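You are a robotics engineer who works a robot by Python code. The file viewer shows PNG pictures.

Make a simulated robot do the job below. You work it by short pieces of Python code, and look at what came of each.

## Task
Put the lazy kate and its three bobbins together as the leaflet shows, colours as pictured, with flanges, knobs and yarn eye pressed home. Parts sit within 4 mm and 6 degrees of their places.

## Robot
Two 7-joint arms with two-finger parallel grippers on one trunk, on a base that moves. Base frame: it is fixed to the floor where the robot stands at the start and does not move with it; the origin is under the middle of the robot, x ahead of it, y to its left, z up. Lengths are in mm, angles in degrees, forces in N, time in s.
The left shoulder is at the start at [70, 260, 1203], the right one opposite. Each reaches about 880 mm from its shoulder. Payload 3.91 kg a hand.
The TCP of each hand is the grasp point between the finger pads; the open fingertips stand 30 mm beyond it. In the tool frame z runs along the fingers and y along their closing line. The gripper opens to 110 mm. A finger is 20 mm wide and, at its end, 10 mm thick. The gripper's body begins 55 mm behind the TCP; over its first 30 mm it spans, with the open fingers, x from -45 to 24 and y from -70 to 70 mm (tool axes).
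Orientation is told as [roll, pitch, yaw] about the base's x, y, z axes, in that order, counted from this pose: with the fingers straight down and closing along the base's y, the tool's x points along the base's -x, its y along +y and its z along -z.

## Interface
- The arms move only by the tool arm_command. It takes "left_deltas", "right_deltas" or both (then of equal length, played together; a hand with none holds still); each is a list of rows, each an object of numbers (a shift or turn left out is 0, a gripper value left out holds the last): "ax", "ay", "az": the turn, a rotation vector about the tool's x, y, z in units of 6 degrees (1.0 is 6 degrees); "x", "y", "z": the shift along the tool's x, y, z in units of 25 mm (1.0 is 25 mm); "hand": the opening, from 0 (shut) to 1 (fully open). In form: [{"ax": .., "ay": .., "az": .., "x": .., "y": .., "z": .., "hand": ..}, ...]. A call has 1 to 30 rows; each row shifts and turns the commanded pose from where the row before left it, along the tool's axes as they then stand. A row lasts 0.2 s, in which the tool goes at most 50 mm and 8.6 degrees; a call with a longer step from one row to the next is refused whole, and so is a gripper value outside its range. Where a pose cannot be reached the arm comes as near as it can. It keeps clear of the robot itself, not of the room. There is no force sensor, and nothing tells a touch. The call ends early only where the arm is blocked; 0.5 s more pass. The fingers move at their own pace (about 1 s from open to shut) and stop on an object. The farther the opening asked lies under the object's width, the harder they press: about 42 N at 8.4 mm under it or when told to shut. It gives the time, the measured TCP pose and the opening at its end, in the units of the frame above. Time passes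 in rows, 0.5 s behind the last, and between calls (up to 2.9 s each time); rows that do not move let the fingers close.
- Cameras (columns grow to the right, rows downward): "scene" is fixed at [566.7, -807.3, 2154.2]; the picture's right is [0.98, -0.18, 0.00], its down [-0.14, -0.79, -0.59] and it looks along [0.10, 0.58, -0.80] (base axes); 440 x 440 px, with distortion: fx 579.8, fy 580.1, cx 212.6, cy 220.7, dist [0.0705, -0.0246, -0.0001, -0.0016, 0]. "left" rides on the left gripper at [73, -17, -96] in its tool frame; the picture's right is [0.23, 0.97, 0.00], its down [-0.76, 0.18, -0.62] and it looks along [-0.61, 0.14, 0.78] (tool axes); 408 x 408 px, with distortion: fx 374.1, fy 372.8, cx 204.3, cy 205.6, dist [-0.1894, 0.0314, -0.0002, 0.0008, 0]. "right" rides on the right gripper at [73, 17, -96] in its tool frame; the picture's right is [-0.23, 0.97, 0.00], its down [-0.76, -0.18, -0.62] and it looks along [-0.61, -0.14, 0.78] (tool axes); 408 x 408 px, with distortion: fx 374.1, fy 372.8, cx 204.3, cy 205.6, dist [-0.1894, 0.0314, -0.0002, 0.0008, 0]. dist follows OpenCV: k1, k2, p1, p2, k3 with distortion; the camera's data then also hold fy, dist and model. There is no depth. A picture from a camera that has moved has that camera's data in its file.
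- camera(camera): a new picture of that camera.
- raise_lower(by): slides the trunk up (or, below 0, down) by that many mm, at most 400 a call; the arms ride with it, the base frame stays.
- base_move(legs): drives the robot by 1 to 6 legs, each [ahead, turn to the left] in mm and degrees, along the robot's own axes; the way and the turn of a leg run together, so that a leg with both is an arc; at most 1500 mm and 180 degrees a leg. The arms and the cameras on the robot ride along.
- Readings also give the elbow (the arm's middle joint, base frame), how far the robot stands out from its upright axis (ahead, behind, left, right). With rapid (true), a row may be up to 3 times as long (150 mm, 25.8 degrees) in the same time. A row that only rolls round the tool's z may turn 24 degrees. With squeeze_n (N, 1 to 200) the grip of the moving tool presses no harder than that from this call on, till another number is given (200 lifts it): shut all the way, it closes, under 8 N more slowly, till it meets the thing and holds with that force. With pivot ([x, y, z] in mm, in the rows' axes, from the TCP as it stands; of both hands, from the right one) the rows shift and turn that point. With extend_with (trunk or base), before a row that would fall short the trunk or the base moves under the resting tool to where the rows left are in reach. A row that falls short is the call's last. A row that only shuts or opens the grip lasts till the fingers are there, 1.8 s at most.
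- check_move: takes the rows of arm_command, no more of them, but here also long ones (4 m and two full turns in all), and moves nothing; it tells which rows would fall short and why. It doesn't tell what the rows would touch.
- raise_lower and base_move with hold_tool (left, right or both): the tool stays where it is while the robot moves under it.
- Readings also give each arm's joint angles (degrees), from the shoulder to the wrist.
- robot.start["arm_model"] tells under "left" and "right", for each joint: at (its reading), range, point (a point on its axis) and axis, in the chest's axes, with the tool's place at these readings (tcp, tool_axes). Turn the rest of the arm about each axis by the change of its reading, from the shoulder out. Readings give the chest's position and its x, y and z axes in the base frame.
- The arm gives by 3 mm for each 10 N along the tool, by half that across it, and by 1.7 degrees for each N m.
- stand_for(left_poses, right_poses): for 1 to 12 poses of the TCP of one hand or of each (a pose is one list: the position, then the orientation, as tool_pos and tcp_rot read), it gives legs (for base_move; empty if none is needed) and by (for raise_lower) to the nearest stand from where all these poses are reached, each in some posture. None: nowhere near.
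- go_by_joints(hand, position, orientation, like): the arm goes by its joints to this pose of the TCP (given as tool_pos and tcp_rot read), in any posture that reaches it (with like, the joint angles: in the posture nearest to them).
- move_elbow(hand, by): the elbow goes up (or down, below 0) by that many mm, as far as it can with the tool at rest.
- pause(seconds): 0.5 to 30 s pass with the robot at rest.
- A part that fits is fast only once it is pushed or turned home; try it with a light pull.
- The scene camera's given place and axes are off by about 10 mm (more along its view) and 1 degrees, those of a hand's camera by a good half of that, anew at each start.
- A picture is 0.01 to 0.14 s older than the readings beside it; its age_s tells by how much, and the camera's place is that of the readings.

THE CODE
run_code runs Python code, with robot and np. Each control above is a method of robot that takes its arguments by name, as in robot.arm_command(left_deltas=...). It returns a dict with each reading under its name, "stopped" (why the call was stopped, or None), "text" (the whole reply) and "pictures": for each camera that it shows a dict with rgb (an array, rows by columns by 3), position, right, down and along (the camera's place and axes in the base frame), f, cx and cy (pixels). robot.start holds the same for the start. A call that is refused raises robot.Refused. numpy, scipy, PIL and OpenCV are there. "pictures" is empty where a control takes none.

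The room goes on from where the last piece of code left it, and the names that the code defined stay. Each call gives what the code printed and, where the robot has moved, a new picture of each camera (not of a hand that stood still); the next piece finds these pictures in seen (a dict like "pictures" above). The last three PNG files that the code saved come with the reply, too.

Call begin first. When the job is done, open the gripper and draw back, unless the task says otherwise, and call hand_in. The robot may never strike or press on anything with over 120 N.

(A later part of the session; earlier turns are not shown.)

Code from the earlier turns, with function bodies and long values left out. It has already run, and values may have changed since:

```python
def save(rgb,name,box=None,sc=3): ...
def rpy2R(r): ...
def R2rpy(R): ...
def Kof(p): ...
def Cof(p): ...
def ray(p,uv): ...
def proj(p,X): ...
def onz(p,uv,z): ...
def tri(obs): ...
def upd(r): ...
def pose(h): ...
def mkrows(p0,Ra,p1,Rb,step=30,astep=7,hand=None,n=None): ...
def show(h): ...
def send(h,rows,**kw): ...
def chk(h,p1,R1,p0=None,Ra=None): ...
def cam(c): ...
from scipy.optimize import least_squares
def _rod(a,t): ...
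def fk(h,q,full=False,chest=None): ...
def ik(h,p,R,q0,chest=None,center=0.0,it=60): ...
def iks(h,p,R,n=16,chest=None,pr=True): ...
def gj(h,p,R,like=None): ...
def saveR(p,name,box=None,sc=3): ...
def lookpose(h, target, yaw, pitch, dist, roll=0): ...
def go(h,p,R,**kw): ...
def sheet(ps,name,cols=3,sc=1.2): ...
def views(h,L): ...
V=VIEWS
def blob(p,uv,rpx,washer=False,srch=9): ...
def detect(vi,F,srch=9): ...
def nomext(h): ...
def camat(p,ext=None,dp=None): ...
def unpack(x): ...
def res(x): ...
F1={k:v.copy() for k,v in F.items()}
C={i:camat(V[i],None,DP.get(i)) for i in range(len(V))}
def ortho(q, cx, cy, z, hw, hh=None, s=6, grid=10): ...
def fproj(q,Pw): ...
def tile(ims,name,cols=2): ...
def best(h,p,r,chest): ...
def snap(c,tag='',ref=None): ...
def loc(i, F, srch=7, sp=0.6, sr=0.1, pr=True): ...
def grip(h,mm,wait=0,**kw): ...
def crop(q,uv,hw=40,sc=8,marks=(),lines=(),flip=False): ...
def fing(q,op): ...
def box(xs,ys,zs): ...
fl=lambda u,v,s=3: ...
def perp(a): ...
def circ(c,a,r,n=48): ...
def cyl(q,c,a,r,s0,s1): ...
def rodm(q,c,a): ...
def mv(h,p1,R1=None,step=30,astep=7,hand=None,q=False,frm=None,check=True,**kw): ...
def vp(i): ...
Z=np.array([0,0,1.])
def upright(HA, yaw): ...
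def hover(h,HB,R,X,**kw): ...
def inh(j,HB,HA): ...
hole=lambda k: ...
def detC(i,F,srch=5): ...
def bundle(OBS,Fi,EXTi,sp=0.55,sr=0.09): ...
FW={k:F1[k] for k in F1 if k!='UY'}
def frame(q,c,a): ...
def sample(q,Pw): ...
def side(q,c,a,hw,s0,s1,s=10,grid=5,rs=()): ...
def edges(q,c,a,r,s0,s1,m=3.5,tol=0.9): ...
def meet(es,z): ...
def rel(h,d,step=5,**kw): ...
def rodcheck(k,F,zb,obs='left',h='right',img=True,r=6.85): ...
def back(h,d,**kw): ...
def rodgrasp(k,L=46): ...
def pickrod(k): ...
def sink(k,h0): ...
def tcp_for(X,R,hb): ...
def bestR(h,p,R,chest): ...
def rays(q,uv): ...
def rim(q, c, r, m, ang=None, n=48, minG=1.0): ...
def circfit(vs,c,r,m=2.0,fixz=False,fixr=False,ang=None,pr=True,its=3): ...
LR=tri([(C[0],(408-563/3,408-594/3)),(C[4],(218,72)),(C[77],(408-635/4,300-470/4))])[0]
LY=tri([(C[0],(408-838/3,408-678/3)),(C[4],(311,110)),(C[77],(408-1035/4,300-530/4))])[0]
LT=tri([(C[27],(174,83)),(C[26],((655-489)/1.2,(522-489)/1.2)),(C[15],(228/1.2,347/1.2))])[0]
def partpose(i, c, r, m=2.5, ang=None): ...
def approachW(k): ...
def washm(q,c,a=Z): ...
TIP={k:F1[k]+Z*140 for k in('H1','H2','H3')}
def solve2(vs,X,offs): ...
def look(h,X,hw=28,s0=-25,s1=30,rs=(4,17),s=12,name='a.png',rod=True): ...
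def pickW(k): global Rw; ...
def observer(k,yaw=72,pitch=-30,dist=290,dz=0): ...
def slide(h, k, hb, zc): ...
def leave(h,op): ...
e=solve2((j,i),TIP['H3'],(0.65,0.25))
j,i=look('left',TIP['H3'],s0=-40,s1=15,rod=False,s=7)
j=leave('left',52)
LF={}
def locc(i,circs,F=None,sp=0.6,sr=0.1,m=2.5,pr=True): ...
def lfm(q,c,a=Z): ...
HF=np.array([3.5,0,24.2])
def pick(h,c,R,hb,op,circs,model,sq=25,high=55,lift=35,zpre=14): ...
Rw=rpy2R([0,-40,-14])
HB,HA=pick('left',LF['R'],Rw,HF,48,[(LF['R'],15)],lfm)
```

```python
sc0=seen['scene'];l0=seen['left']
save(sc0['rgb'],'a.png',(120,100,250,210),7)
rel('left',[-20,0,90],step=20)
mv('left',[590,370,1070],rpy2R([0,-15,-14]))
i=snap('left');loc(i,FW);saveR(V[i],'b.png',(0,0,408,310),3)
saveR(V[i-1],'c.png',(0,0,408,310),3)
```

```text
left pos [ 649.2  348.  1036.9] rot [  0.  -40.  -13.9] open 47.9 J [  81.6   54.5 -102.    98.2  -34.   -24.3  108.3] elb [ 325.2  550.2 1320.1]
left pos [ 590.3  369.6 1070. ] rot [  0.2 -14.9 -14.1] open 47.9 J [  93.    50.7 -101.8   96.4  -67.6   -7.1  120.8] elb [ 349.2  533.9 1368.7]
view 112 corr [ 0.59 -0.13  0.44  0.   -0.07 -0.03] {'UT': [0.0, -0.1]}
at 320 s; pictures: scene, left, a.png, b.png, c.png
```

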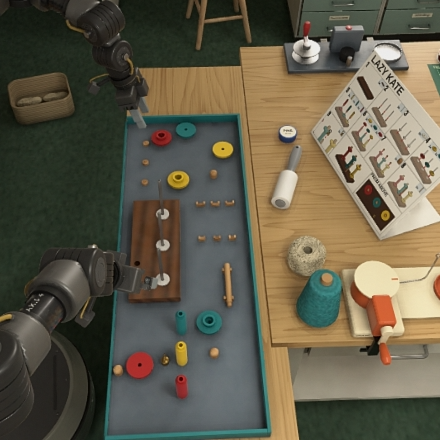

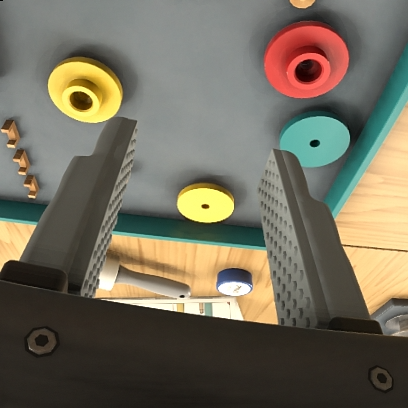

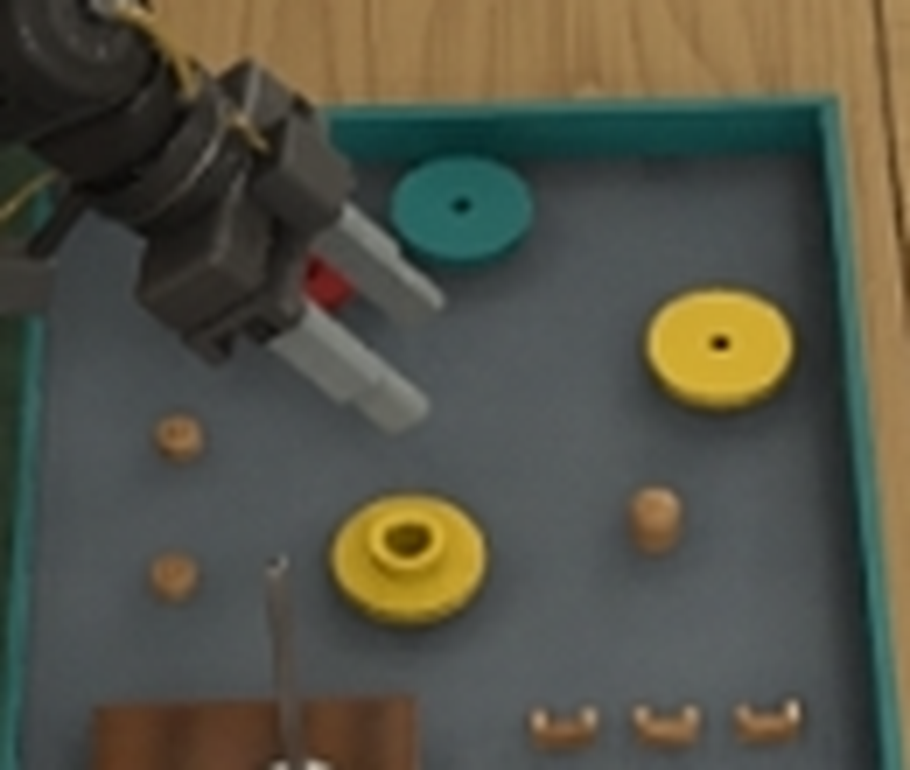

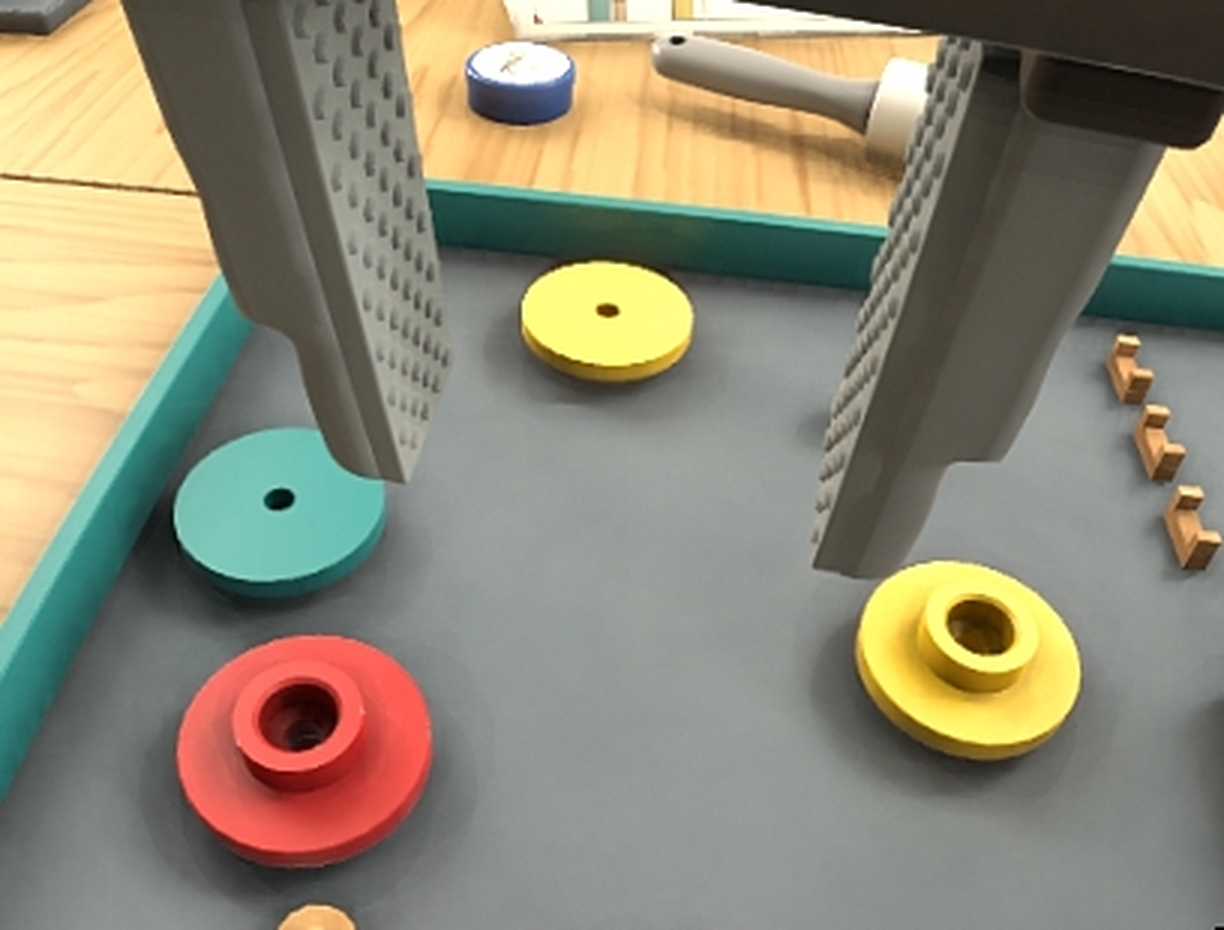

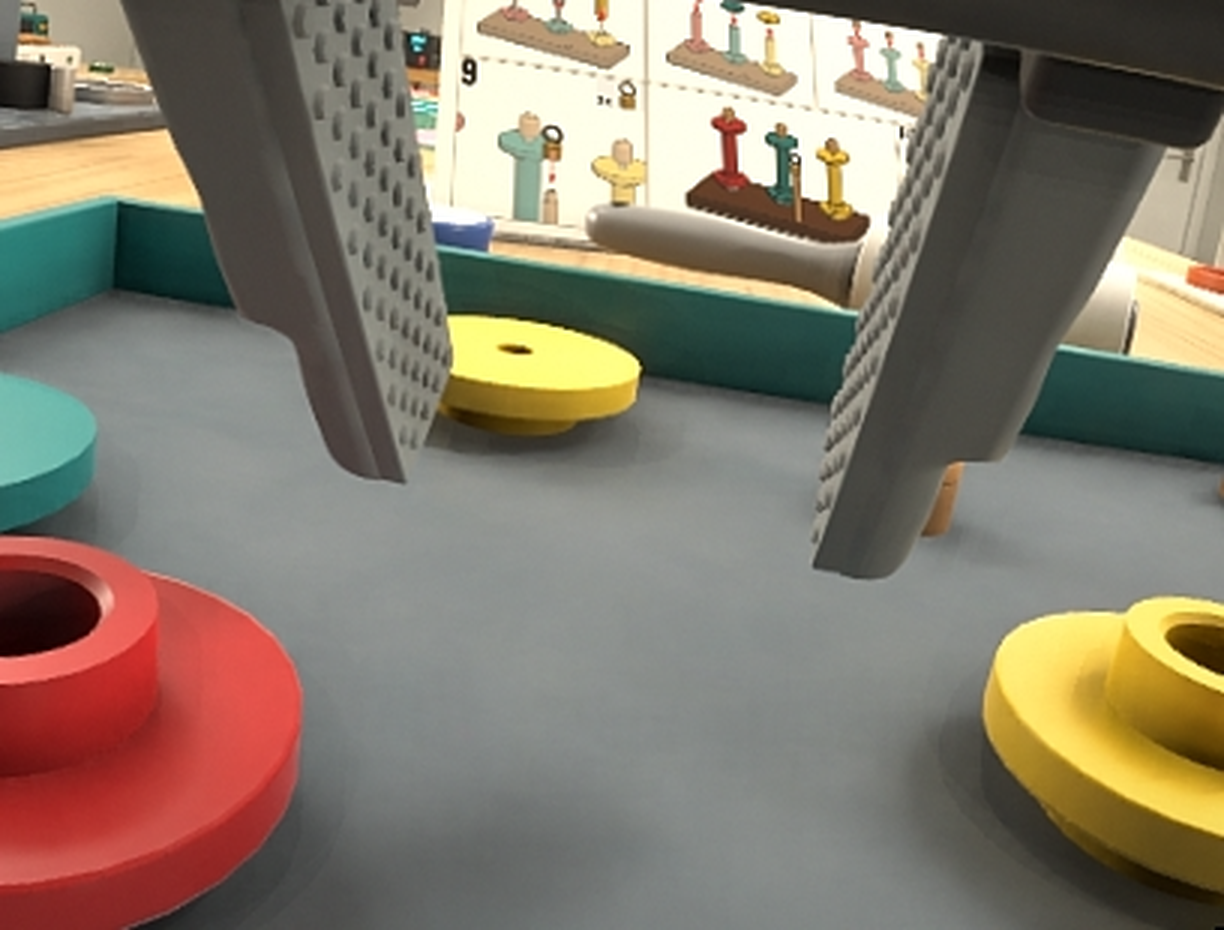

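```python
X=onz(C[i],(408-298/3-.5,310-712/3-.5),912.4);c=circfit([i],X,15,m=2.5,fixz=True);d=circfit([i],np.r_[c[:2],902.7],30,m=2,fixz=True,ang=(-90,90));circfit([i],LF['Y'],15,fixz=True)
LF['R']=np.r_[(c[:2]+d[:2])/2,912.4]
def present(i,X,r,m=3):
    try: c=circfit([i],X,r,m=m,fixz=True,fixr=True,pr=False,its=4)[:3]
    except ValueError: raise RuntimeError('part not found')
    n=len(rim(C[i],c,r,0.8))
    if n<20 or np.linalg.norm(c-X)>4: raise RuntimeError('part not where expected %s %d'%(c-X,n))
def pick(h,c,R,hb,op,circs,model,sq=25,high=55,lift=35,zpre=14):
    hover(h,hb,R,c+Z*high,hand=op/110)
    hover(h,hb,R,c+Z*zpre,step=12)
    i=snap(h);present(i,*circs[0]);locc(i,circs);hover(h,hb,R,c+Z*0.5,frm=vp(i),step=4)
    for it in range(3):
        i=snap(h);present(i,*circs[0]);locc(i,circs,pr=False);e=inh(i,hb,Z)[0]-c-Z*0.3;print('off',e)
        if np.abs(e).max()<0.7 or it==2:break
        rel(h,-0.9*e)
    tp,tR=vp(i);b=tR.T@(c+Z*0.3-tp);a=tR.T@Z;b[1]=0;a[1]=0;a/=np.linalg.norm(a)
    im0=crop(C[i],fproj(C[i],c),95,4,lines=model(C[i],c),flip=True)
    grip(h,0,squeeze_n=sq);rel(h,[0,0,lift],step=7)
    i=snap(h);bb,aa=inh(i,b,a);tile([im0,crop(C[i],fproj(C[i],bb),95,4,lines=model(C[i],bb,aa),flip=True)],'c.png');print(b,a)
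    return b,a
HB,HA=pick('left',LF['R'],Rw,HF,48,[(LF['R'],15)],lfm)
```

```text
circle [643.27 431.61 912.4   15.08] n 50 med res 0.09
circle [643.35 431.55 902.7   29.8 ] n 50 med res 0.1
circle [670.82 262.   912.45  15.09] n 41 med res 0.08
left pos [631.  434.7 989.1] rot [ -0.3 -40.  -13.7] open 47.9 J [  73.2   61.9 -100.5   91.2  -24.5  -15.5   95.8] elb [ 277.3  580.3 1295. ]
left pos [631.2 435.7 946.5] rot [ -0.1 -40.1 -13.7] open 47.9 J [  69.4   59.9 -101.4   87.4  -19.7  -14.8   93.9] elb [ 283.8  573.7 1267.1]
view 113 corr [-0.14 -0.43 -0.2 ]
left pos [629.5 433.1 934.8] rot [ -0.1 -40.1 -14.3] open 47.9 J [  67.8   59.1 -101.5   86.1  -18.   -14.2   92.8] elb [ 284.9  567.1 1261.2]
off [-1.43 -1.52  0.84]
left pos [632.  433.5 933.6] rot [ -0.1 -40.1 -14.3] open 47.9 J [  67.8   58.9 -101.4   85.6  -18.   -14.    92.7] elb [ 289.2  567.8 1261.6]
off [ 1.2  -0.8   0.01]
left pos [630.3 435.4 933.4] rot [ -0.1 -40.1 -14.3] open 47.9 J [  67.7   59.1 -101.4   85.6  -17.9  -13.9   92.6] elb [ 287.3  569.4 1264.5]
off [-0.41  0.57  0.23]
left opening 28.7
left pos [629.3 434.9 968. ] rot [  0.1 -39.9 -14.2] open 28.7 J [ 71.1  61.5 -99.4  89.9 -23.3 -15.1  94.1] elb [ 280.4  578.6 1276.9]
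[ 3.23  0.   24.73] [-0.64  0.   -0.76]
at 328 s; pictures: scene, left, c.png
```

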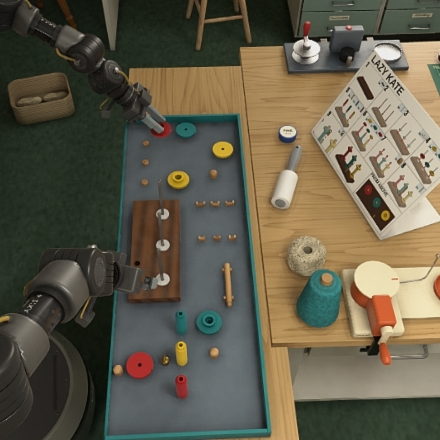

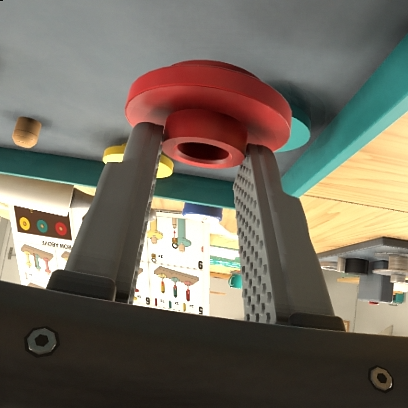

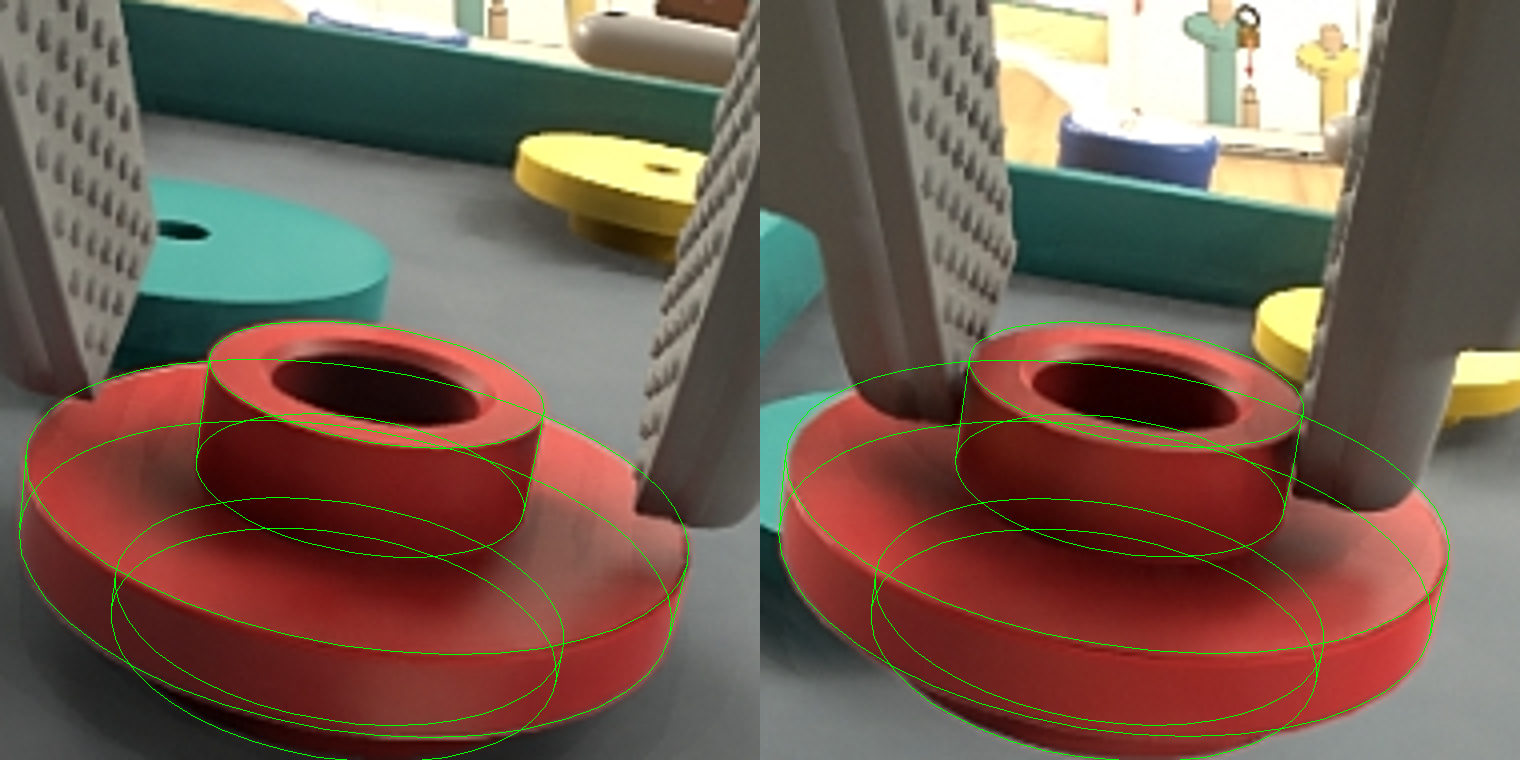

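```python
Rw=upright(HA,-16)
hover('left',HB,Rw,[620,330,1120])
observer('H1',dist=300)
hover('left',HB,Rw,TIP['H1']+Z*60)
hover('left',HB,Rw,TIP['H1']+Z*38,step=8)
def lookF(h,k,zt,r=30,zz=(-15,-12),**kw):
    X=TIP[k];j,i=look(h,X,hw=38,s0=-25,s1=45,rs=(4,r),s=10,**kw)
    print('disc offs',[(round(float(e['off']),2),round(e['wid'],1)) for e in[edges(C[v],X,Z,r,zt+zz[0],zt+zz[1],m=3.5) for v in(j,i)]]);return j,i
j,i=lookF('left','H1',38)
```

```text
left pos [ 608.   333.5 1140.8] rot [  0.3 -40.3 -16.2] open 28.7 J [ 90.7  59.7 -92.6 113.4 -54.1 -23.8 120.1] elb [ 302.5  572.1 1360.3]
right pos [ 544.3    2.8 1157.7] rot [  0.1 -29.9  71.7] open 109.9 J [ 110.9   15.1 -116.7  104.9  -36.     4.4  111.3] elb [ 437.6 -333.2 1476. ]
left pos [ 601.1  139.2 1138.6] rot [  0.  -39.8 -16.1] open 28.7 J [ 91.3  30.1 -94.1 114.1 -69.  -36.7 152.1] elb [ 425.9  420.8 1374.4]
left pos [ 599.9  137.8 1115.3] rot [  0.1 -40.2 -16.2] open 28.7 J [ 88.1  30.3 -94.8 113.5 -66.3 -40.2 149.5] elb [ 425.3  425.1 1353.7]
by pose [-0.11 -0.61 38.05] tilt [-0.11 -0.05] as offsets [0.62, 0.18]
rod offs [(0.72, 8.1), (0.57, 8.0)]
disc offs [(0.45, 60.8), (1.0, 60.4)]
at 335 s; pictures: scene, right, left, a.png
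```

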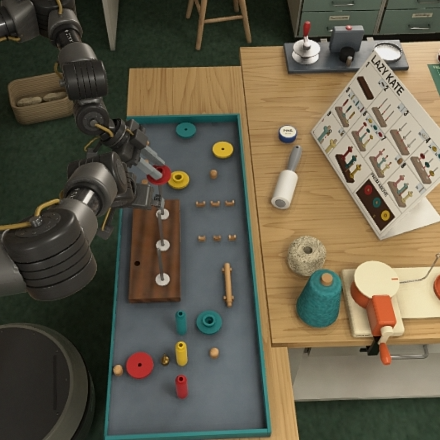

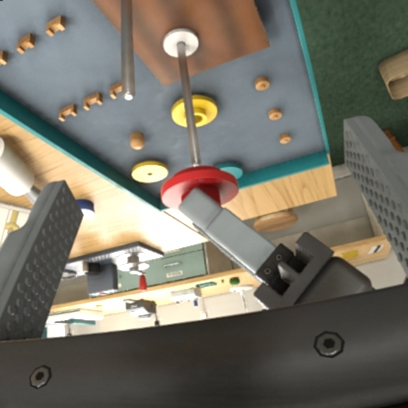

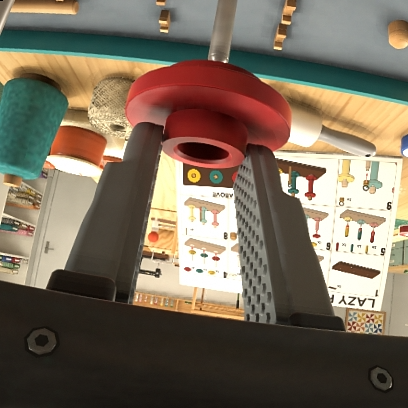

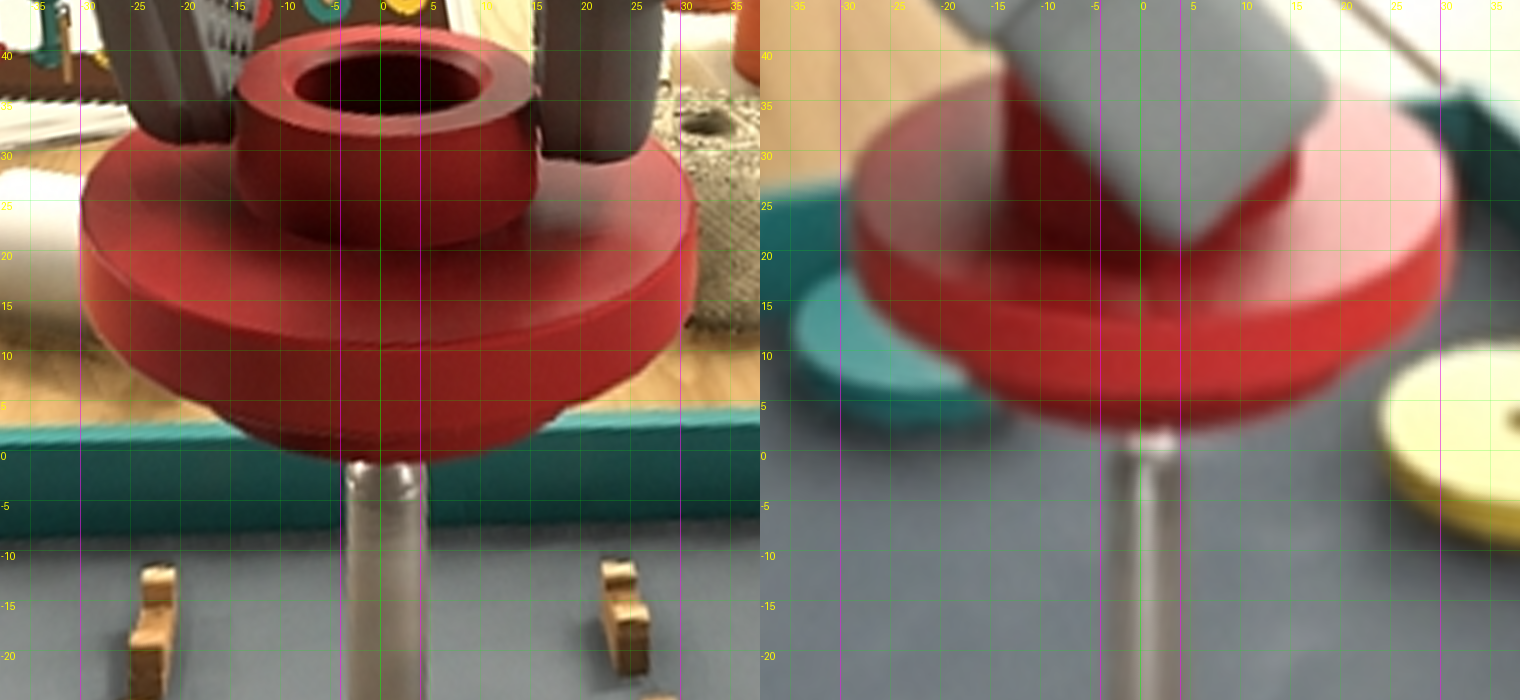

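```python
def thread(h,k,d1,d2,lat=(0,0)):
    z0=pose(h)[0][2];rel(h,[lat[0],lat[1],-4],step=3);rel(h,[0,0,-(d1-4)],step=2);dz=z0-pose(h)[0][2]
    if dz<d1-2.5: print('resisted',dz);return False
    rel(h,[0,0,-d2],step=4);print('went',z0-pose(h)[0][2]);return True
e=solve2((j,i),TIP['H1'],(0,0.45))
thread('left','H1',20,28,-e)
j,i=look('left',TIP['H1'],hw=38,s0=-50,s1=15,rod=False,s=7)
```

```text
left pos [ 599.1  138.4 1111.1] rot [  0.1 -40.2 -16.1] open 28.7 J [ 87.5  30.3 -94.9 113.4 -65.8 -40.7 149. ] elb [ 424.9  424.9 1351.1]
left pos [ 598.4  138.  1095.2] rot [  0.1 -40.3 -16.1] open 28.7 J [ 85.3  30.5 -95.3 112.5 -63.5 -42.4 146.7] elb [ 424.6  426.3 1340.8]
left pos [ 599.7  136.5 1065.6] rot [  0.1 -40.3 -16.1] open 28.7 J [ 81.5  30.7 -95.9 110.5 -59.  -45.  141.7] elb [ 420.5  427.2 1312.1]
went 49.700000000000045
by pose [ -0.27  -1.9  -11.63] tilt [-0.21 -0.02] as offsets [1.92, 0.62]
at 339 s; pictures: scene, left, a.png
```

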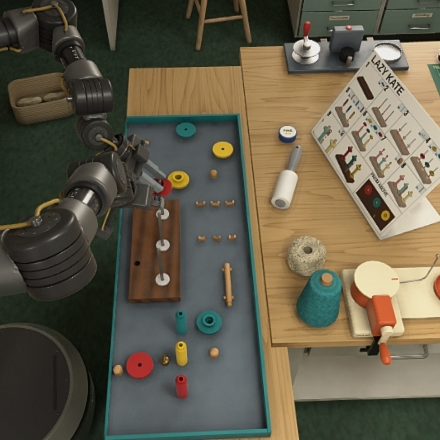

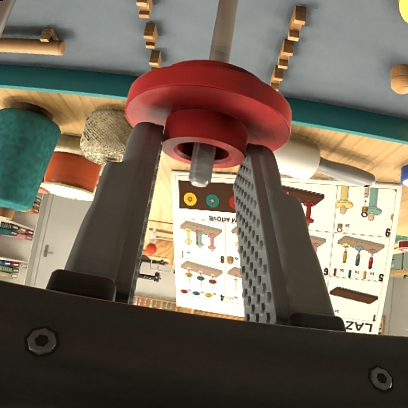

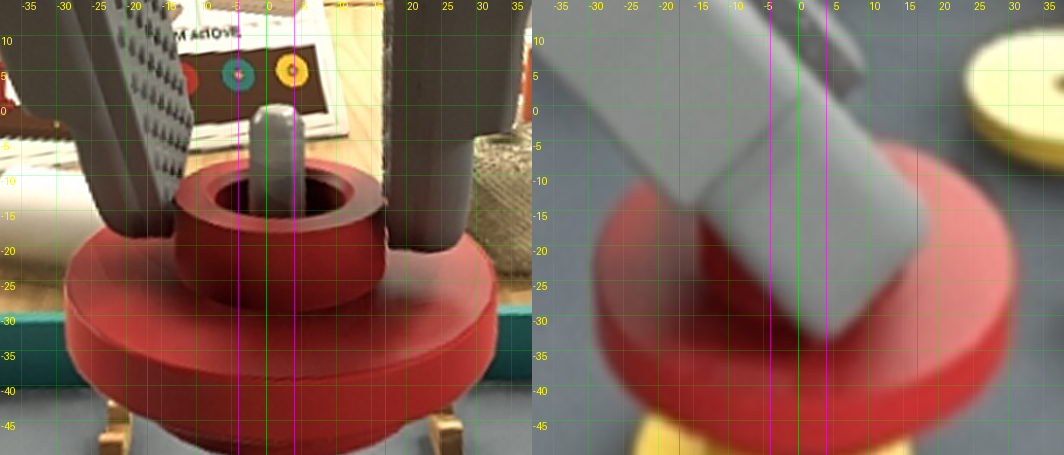

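```python
slide('left','H1',HB,29)
j=leave('left',48);crop(C[j],fproj(C[j],F1['H1']+Z*20),95,4,lines=lfm(C[j],F1['H1']+Z*29.6),flip=True).save('b.png')
mv('left',[570,280,1030],rpy2R([0,-40,-16]))
HB,HA=pick('left',LF['Y'],rpy2R([0,-40,-14]),HF,48,[(LF['Y'],15)],lfm)
```

```text
left pos [ 599.7  138.3 1012.8] rot [  0.1 -40.3 -16.1] open 28.7 J [ 74.6  31.3 -97.5 106.1 -47.7 -48.3 130.3] elb [ 410.2  430.7 1274.8]
left pos [598.8 138.5 979.1] rot [  0.1 -40.3 -16.1] open 28.7 J [ 70.6  31.3 -99.  102.8 -39.4 -49.1 122.9] elb [ 401.7  430.1 1249.4]
left pos [600.8 138.3 967.4] rot [  0.1 -40.5 -16.1] open 28.7 J [ 69.3  31.2 -99.8 101.4 -35.9 -49.2 119.9] elb [ 400.6  431.2 1241.2]
at [ 0.9  -0.12 30.22]
left opening 48.0
left pos [589.9 142.  990.5] rot [  0.  -40.1 -16.2] open 48.0 J [ 70.9  32.3 -97.2 106.  -43.6 -50.2 125.9] elb [ 403.4  438.9 1256.4]
left pos [ 546.9  154.2 1043.6] rot [ -0.1 -40.1 -15.9] open 48.0 J [ 77.3  34.  -95.  120.5 -64.1 -51.9 148.1] elb [ 405.7  447.5 1288.1]
left pos [ 569.3  278.8 1029.5] rot [ -0.1 -40.2 -16.1] open 48.0 J [ 70.1  55.1 -90.  116.1 -42.  -40.6 114.1] elb [ 311.   553.6 1279.6]
left pos [658.5 267.  988.5] rot [ -0.2 -40.  -13.9] open 48.0 J [ 67.5  44.3 -88.4  93.7 -36.1 -33.9 105.2] elb [ 355.6  502.7 1247.4]
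left pos [657.4 264.6 947. ] rot [ -0.2 -40.  -13.9] open 48.0 J [ 63.1  42.5 -89.4  89.4 -29.4 -33.5 100.1] elb [ 354.   493.5 1228.7]
view 123 corr [0.24 0.84 0.38]
left pos [659.  264.4 932.2] rot [  0.5 -40.1 -14.3] open 48.0 J [ 61.8  41.6 -89.8  87.4 -27.2 -33.4  98.2] elb [ 351.8  487.2 1220.6]
off [ 0.97  0.5  -0.93]
left pos [657.  264.  933.3] rot [  0.5 -40.1 -14.3] open 48.0 J [ 61.8  41.7 -89.8  87.8 -27.4 -33.7  98.4] elb [ 351.8  487.2 1220.6]
off [-1.08 -0.19  0.04]
left pos [659.3 263.8 933.8] rot [  0.5 -40.1 -14.3] open 48.0 J [ 61.8  41.6 -89.7  87.5 -27.4 -33.5  98.3] elb [ 351.8  487.2 1220.6]
off [ 1.   -0.31 -0.19]
left opening 28.6
left pos [658.2 264.3 969.8] rot [  0.5 -40.1 -14.3] open 28.6 J [ 65.3  43.3 -86.9  92.5 -35.3 -34.9 103.1] elb [ 355.4  496.7 1231.8]
[ 4.17  0.   23.38] [-0.64  0.   -0.76]
at 358 s; pictures: scene, left, b.png, c.png
```

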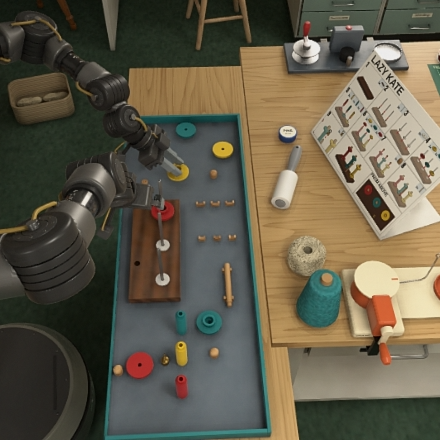

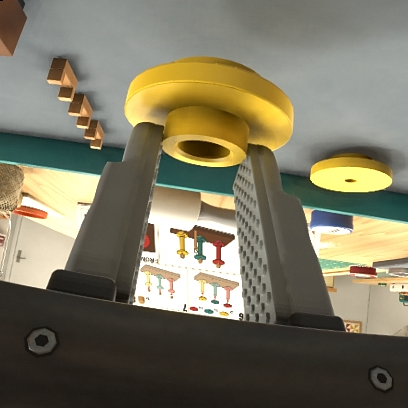

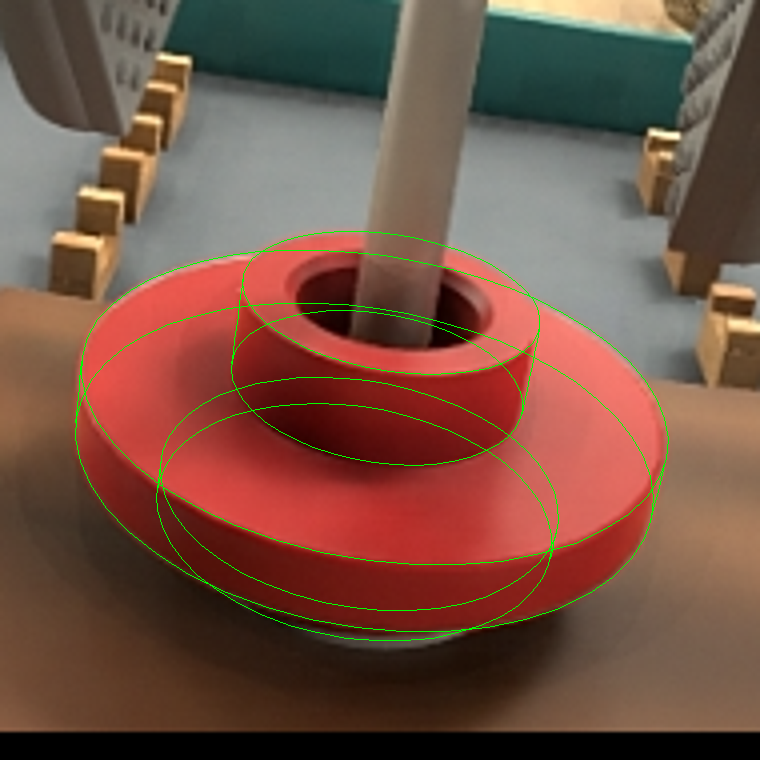

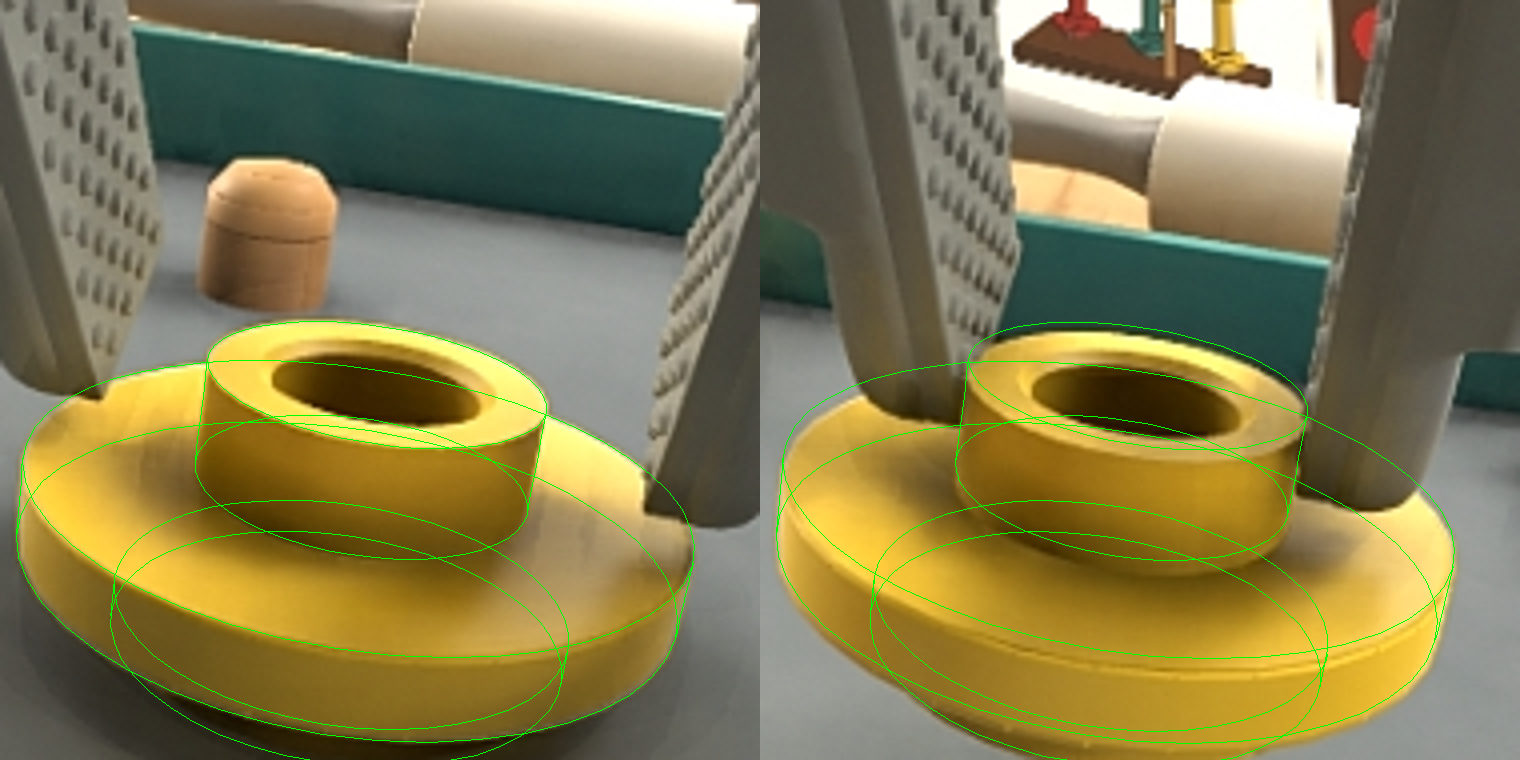

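```python
HB=HB-HA*1.0
Rw=upright(HA,-26)
observer('H3',yaw=66,dist=300)
hover('left',HB,Rw,[640,280,1120])
hover('left',HB,Rw,TIP['H3']+Z*62)
hover('left',HB,Rw,TIP['H3']+Z*38,step=8)
j,i=lookF('left','H3',38)
```

```text
right pos [ 505.1 -187.7 1155.6] rot [ -0.2 -30.4  66.3] open 109.9 J [ 116.    44.7 -122.9  123.3  -38.5    2.3  101.1] elb [ 349.  -508.7 1467.3]
left pos [ 630.7  284.9 1141. ] rot [ -0.3 -40.1 -25.8] open 28.6 J [ 82.3  53.7 -80.3 107.3 -57.2 -19.7 109.8] elb [ 331.5  546.6 1331. ]
left pos [ 577.2  -59.7 1138.8] rot [  0.4 -39.9 -26.1] open 28.6 J [ 90.9   3.  -91.6  99.4 -73.  -36.8 155.4] elb [ 468.   249.6 1365.7]
left pos [ 576.4  -57.1 1115.1] rot [ -0.3 -40.1 -25.8] open 28.6 J [ 88.1   3.7 -92.7  99.  -70.3 -39.2 153. ] elb [ 465.6  252.1 1346. ]
by pose [-0.57  1.46 37.24] tilt [0.1  0.21] as offsets [-1.17, -1.28]
rod offs [(0.07, 8.1), (-2.2, 7.2)]
disc offs [(-0.85, 60.9), (-2.1, 60.0)]
at 366 s; pictures: scene, right, left, a.png
```

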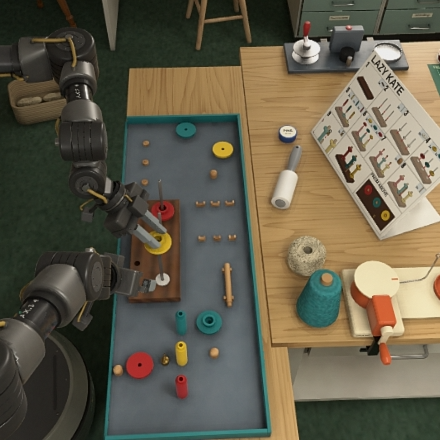

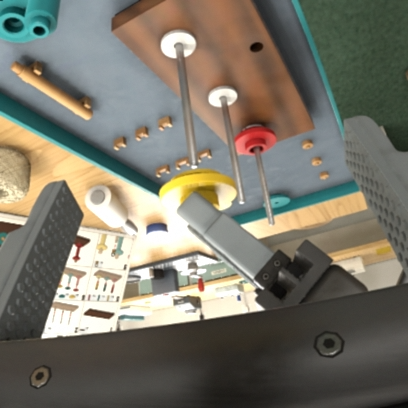

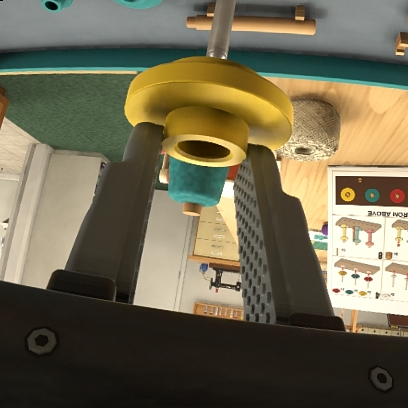

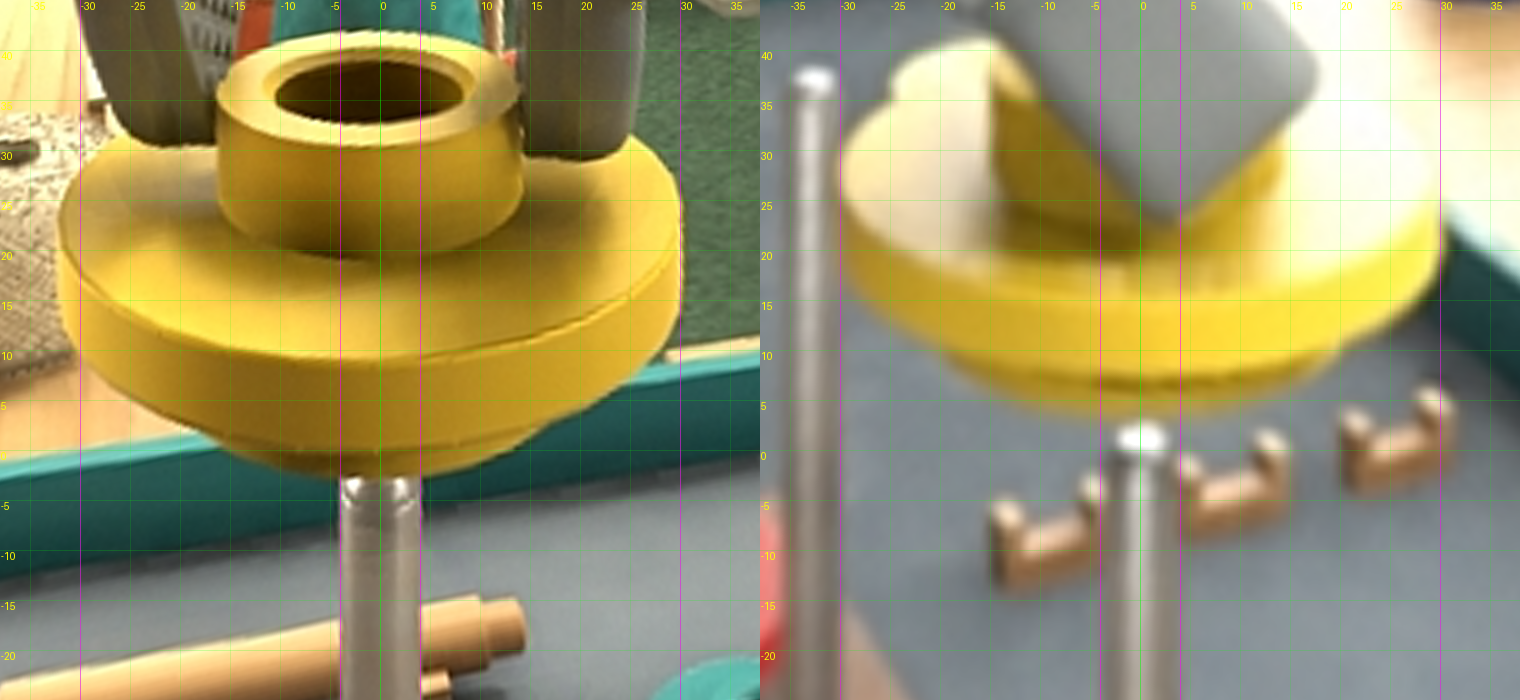

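```python
e=solve2((j,i),TIP['H3'],(-1.05,0))
ok=thread('left','H3',20,28,-e*0.9)
j,i=look('left',TIP['H3'],hw=38,s0=-50,s1=15,rod=False,s=7)
```

```text
left pos [ 576.5  -57.7 1112. ] rot [ -0.3 -40.1 -25.8] open 28.6 J [ 87.7   3.5 -93.   98.7 -69.9 -39.6 152.7] elb [ 464.3  252.9 1343.5]
left pos [ 578.2  -59.2 1097. ] rot [ -0.3 -40.1 -25.8] open 28.6 J [ 85.9   3.6 -93.8  98.  -68.  -41.1 150.9] elb [ 463.6  254.5 1332.1]
left pos [ 576.2  -58.9 1067. ] rot [ -0.2 -40.1 -25.6] open 28.6 J [ 82.7   4.  -95.4  96.5 -64.  -43.6 147.1] elb [ 460.4  254.7 1308.9]
went 48.09999999999991
by pose [ -0.74  -0.26 -10.86] tilt [0.06 0.14] as offsets [0.49, -0.47]
at 371 s; pictures: scene, left, a.png
```

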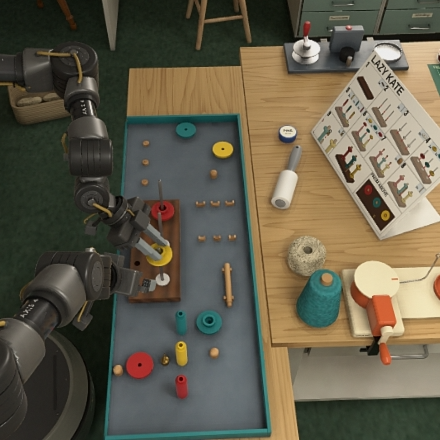

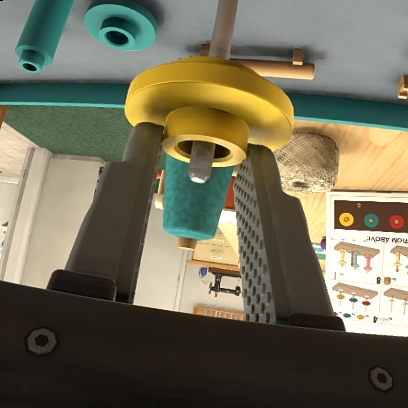

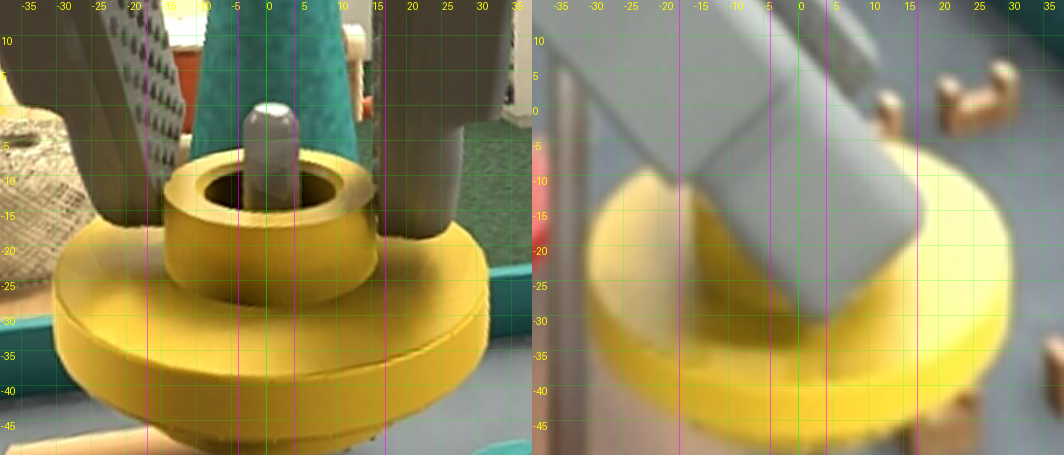

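```python
slide('left','H3',HB,29)
j=leave('left',48);crop(C[j],fproj(C[j],F1['H3']+Z*20),95,4,lines=lfm(C[j],F1['H3']+Z*29.6),flip=True).save('b.png')
mv('left',[550,-10,1140],rpy2R([0,-40,-35]))
mv('right',[480,-380,1180],rpy2R([0,-10,80]))
for ch in ([120,0,1350],[120,0,1280]):
  for yaw in(-90,-100,-110):
    R=rpy2R([0,-40,yaw]);print(ch,yaw,bestR('left',tcp_for(LF['T'],R,HF),R,ch))
```

```text
left pos [ 577.8  -58.4 1013.6] rot [ -0.3 -40.1 -25.7] open 28.6 J [ 77.    4.3 -98.9  92.5 -54.4 -46.9 138.3] elb [ 452.7  258.9 1270.9]
left pos [576.8 -60.5 980.5] rot [ -0.3 -40.1 -25.7] open 28.6 J [  73.7    4.4 -101.6   89.5  -47.   -47.9  132.3] elb [ 445.5  257.3 1247.5]
left pos [576.9 -59.1 967.2] rot [ -0.2 -40.1 -25.7] open 28.6 J [  72.6    4.3 -102.7   88.1  -44.3  -47.9  130.1] elb [ 443.8  262.2 1240.2]
at [-0.05 -0.48 29.34]
left opening 47.8
left pos [567.7 -53.6 990.1] rot [ -0.2 -40.2 -25.7] open 47.8 J [ 73.6   5.5 -99.5  92.8 -50.9 -49.6 134.7] elb [ 444.9  265.3 1250.1]
left pos [ 527.7  -34.8 1043.7] rot [ -0.2 -40.2 -25.7] open 47.8 J [ 78.3   6.1 -94.1 107.3 -73.5 -51.  157.3] elb [ 452.6  267.5 1274.6]
left pos [ 548.7   -9.2 1139.3] rot [ -0.1 -40.2 -35.3] open 47.8 J [ 90.2  14.2 -89.5 113.1 -70.  -34.9 147.3] elb [ 458.9  323.5 1355.7]
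right pos [ 479.3 -380.  1179.3] rot [ 0.2 -9.9 79.6] open 109.9 J [ 125.8   57.3 -123.8  113.4  -70.8   20.5   65.1] elb [ 273.7 -565.8 1468. ]
[120, 0, 1350] -90 (array([ 69., -10., -96.,  46., -41.,  11.,  54.]), 13)
[120, 0, 1350] -100 (array([  72.,  -16., -110.,   35.,  -37.,   30.,   53.]), 7)
[120, 0, 1350] -110 (array([  73.,  -22., -135.,   24.,  -16.,   51.,   67.]), 1)
[120, 0, 1280] -90 (array([ 76.,  -6., -94.,  58., -44.,   8.,  63.]), 17)
[120, 0, 1280] -100 (array([  78.,  -10., -100.,   48.,  -45.,   23.,   55.]), 13)
[120, 0, 1280] -110 (array([  82.,  -16., -115.,   37.,  -37.,   42.,   54.]), 7)
at 382 s; pictures: scene, right, left, b.png
```

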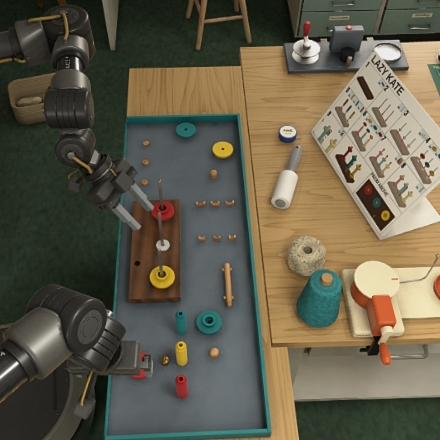

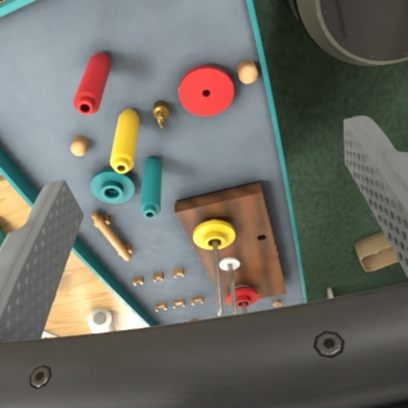

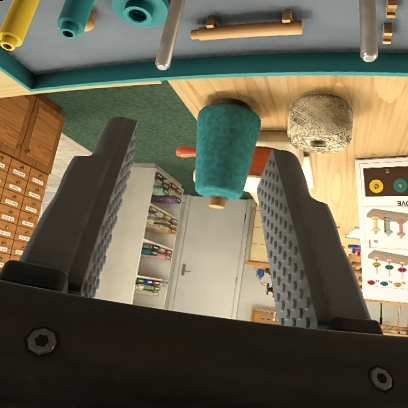

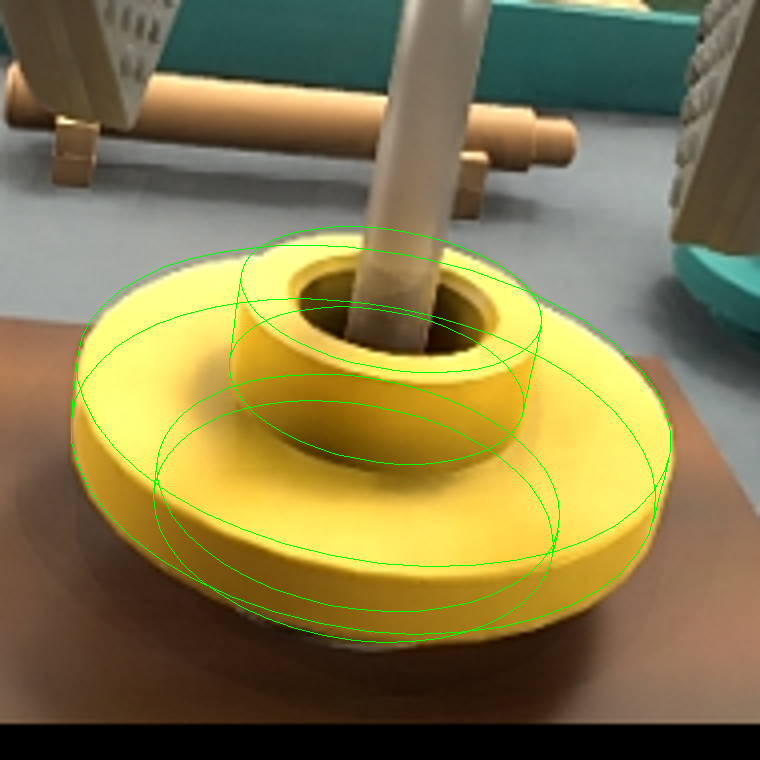

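```python
rel('left',[0,0,50],step=25)
upd(robot.base_move(legs=[[110,0]]));upd(robot.raise_lower(by=-50));show('left');show('right')
Rt=rpy2R([0,-40,-98])
mv('left',[700,-120,1130],Rt)
LF['T'][2]=912.4
HB,HA=pick('left',LF['T'],Rt,HF,48,[(LF['T'],15)],lfm,high=90,lift=60)
```

```text
left pos [ 549.5  -10.5 1189.9] rot [ -0.1 -40.1 -35.1] open 47.8 J [ 98.7  13.9 -89.5 114.3 -71.1 -27.6 152.3] elb [ 454.5  317.7 1405.9]
left pos [ 659.4   -9.3 1140.4] rot [ -0.1 -40.3 -35.2] open 47.8 J [ 98.3  13.9 -89.6 114.2 -71.  -27.9 152.1] elb [ 564.4  321.2 1358. ]
right pos [ 589.1 -381.3 1130.8] rot [  0.1 -10.   79.7] open 109.9 J [ 125.4   57.4 -123.6  113.4  -70.8   20.2   65.1] elb [ 386.7 -563.9 1421.4]
left pos [ 698.4 -119.3 1129. ] rot [ -0.3 -39.9 -97.7] open 47.8 J [ 95.3   2.  -92.8  68.7 -52.6  24.3  69. ] elb [ 571.   244.3 1335.7]
left pos [ 686.8 -175.3 1025.3] rot [  0.2 -40.  -98. ] open 47.8 J [ 85.2  -6.8 -97.1  59.2 -46.5  18.9  64.1] elb [ 562.8  186.8 1268.2]
left pos [ 685.2 -175.5  945.1] rot [  0.1 -40.  -98.5] open 47.8 J [  77.8   -9.8 -101.5   50.2  -42.3   20.3   57.3] elb [ 551.9  163.9 1215.7]
view 133 corr [-0.62  0.22 -0.59]
left pos [ 686.4 -175.   934.7] rot [  0.1 -39.9 -98. ] open 47.8 J [  76.7  -10.  -101.9   49.   -41.6   20.    56.8] elb [ 550.2  160.7 1211.6]
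off [ 1.61 -0.31  1.75]
left pos [ 684.6 -175.9  933.7] rot [  0.2 -39.9 -98.1] open 47.8 J [  77.2   -9.8 -103.7   50.4  -39.8   20.4   58.8] elb [ 553.2  164.8 1210.5]
off [-0.62 -1.01  0.09]
left pos [ 684.4 -173.7  934.1] rot [  0.2 -39.9 -98. ] open 47.8 J [  77.2   -9.6 -103.7   50.5  -39.8   20.3   58.7] elb [ 549.8  168.2 1211.3]
off [-0.18  1.18  0.48]
left opening 29.0
left pos [ 684.3 -173.7  993.6] rot [ -0.4 -39.8 -97.6] open 29.0 J [ 82.5  -7.2 -99.1  57.1 -44.7  19.2  62.4] elb [ 563.7  182.6 1245.9]
[ 2.93  0.   25.3 ] [-0.64  0.   -0.77]
at 398 s; pictures: scene, right, left, c.png
```

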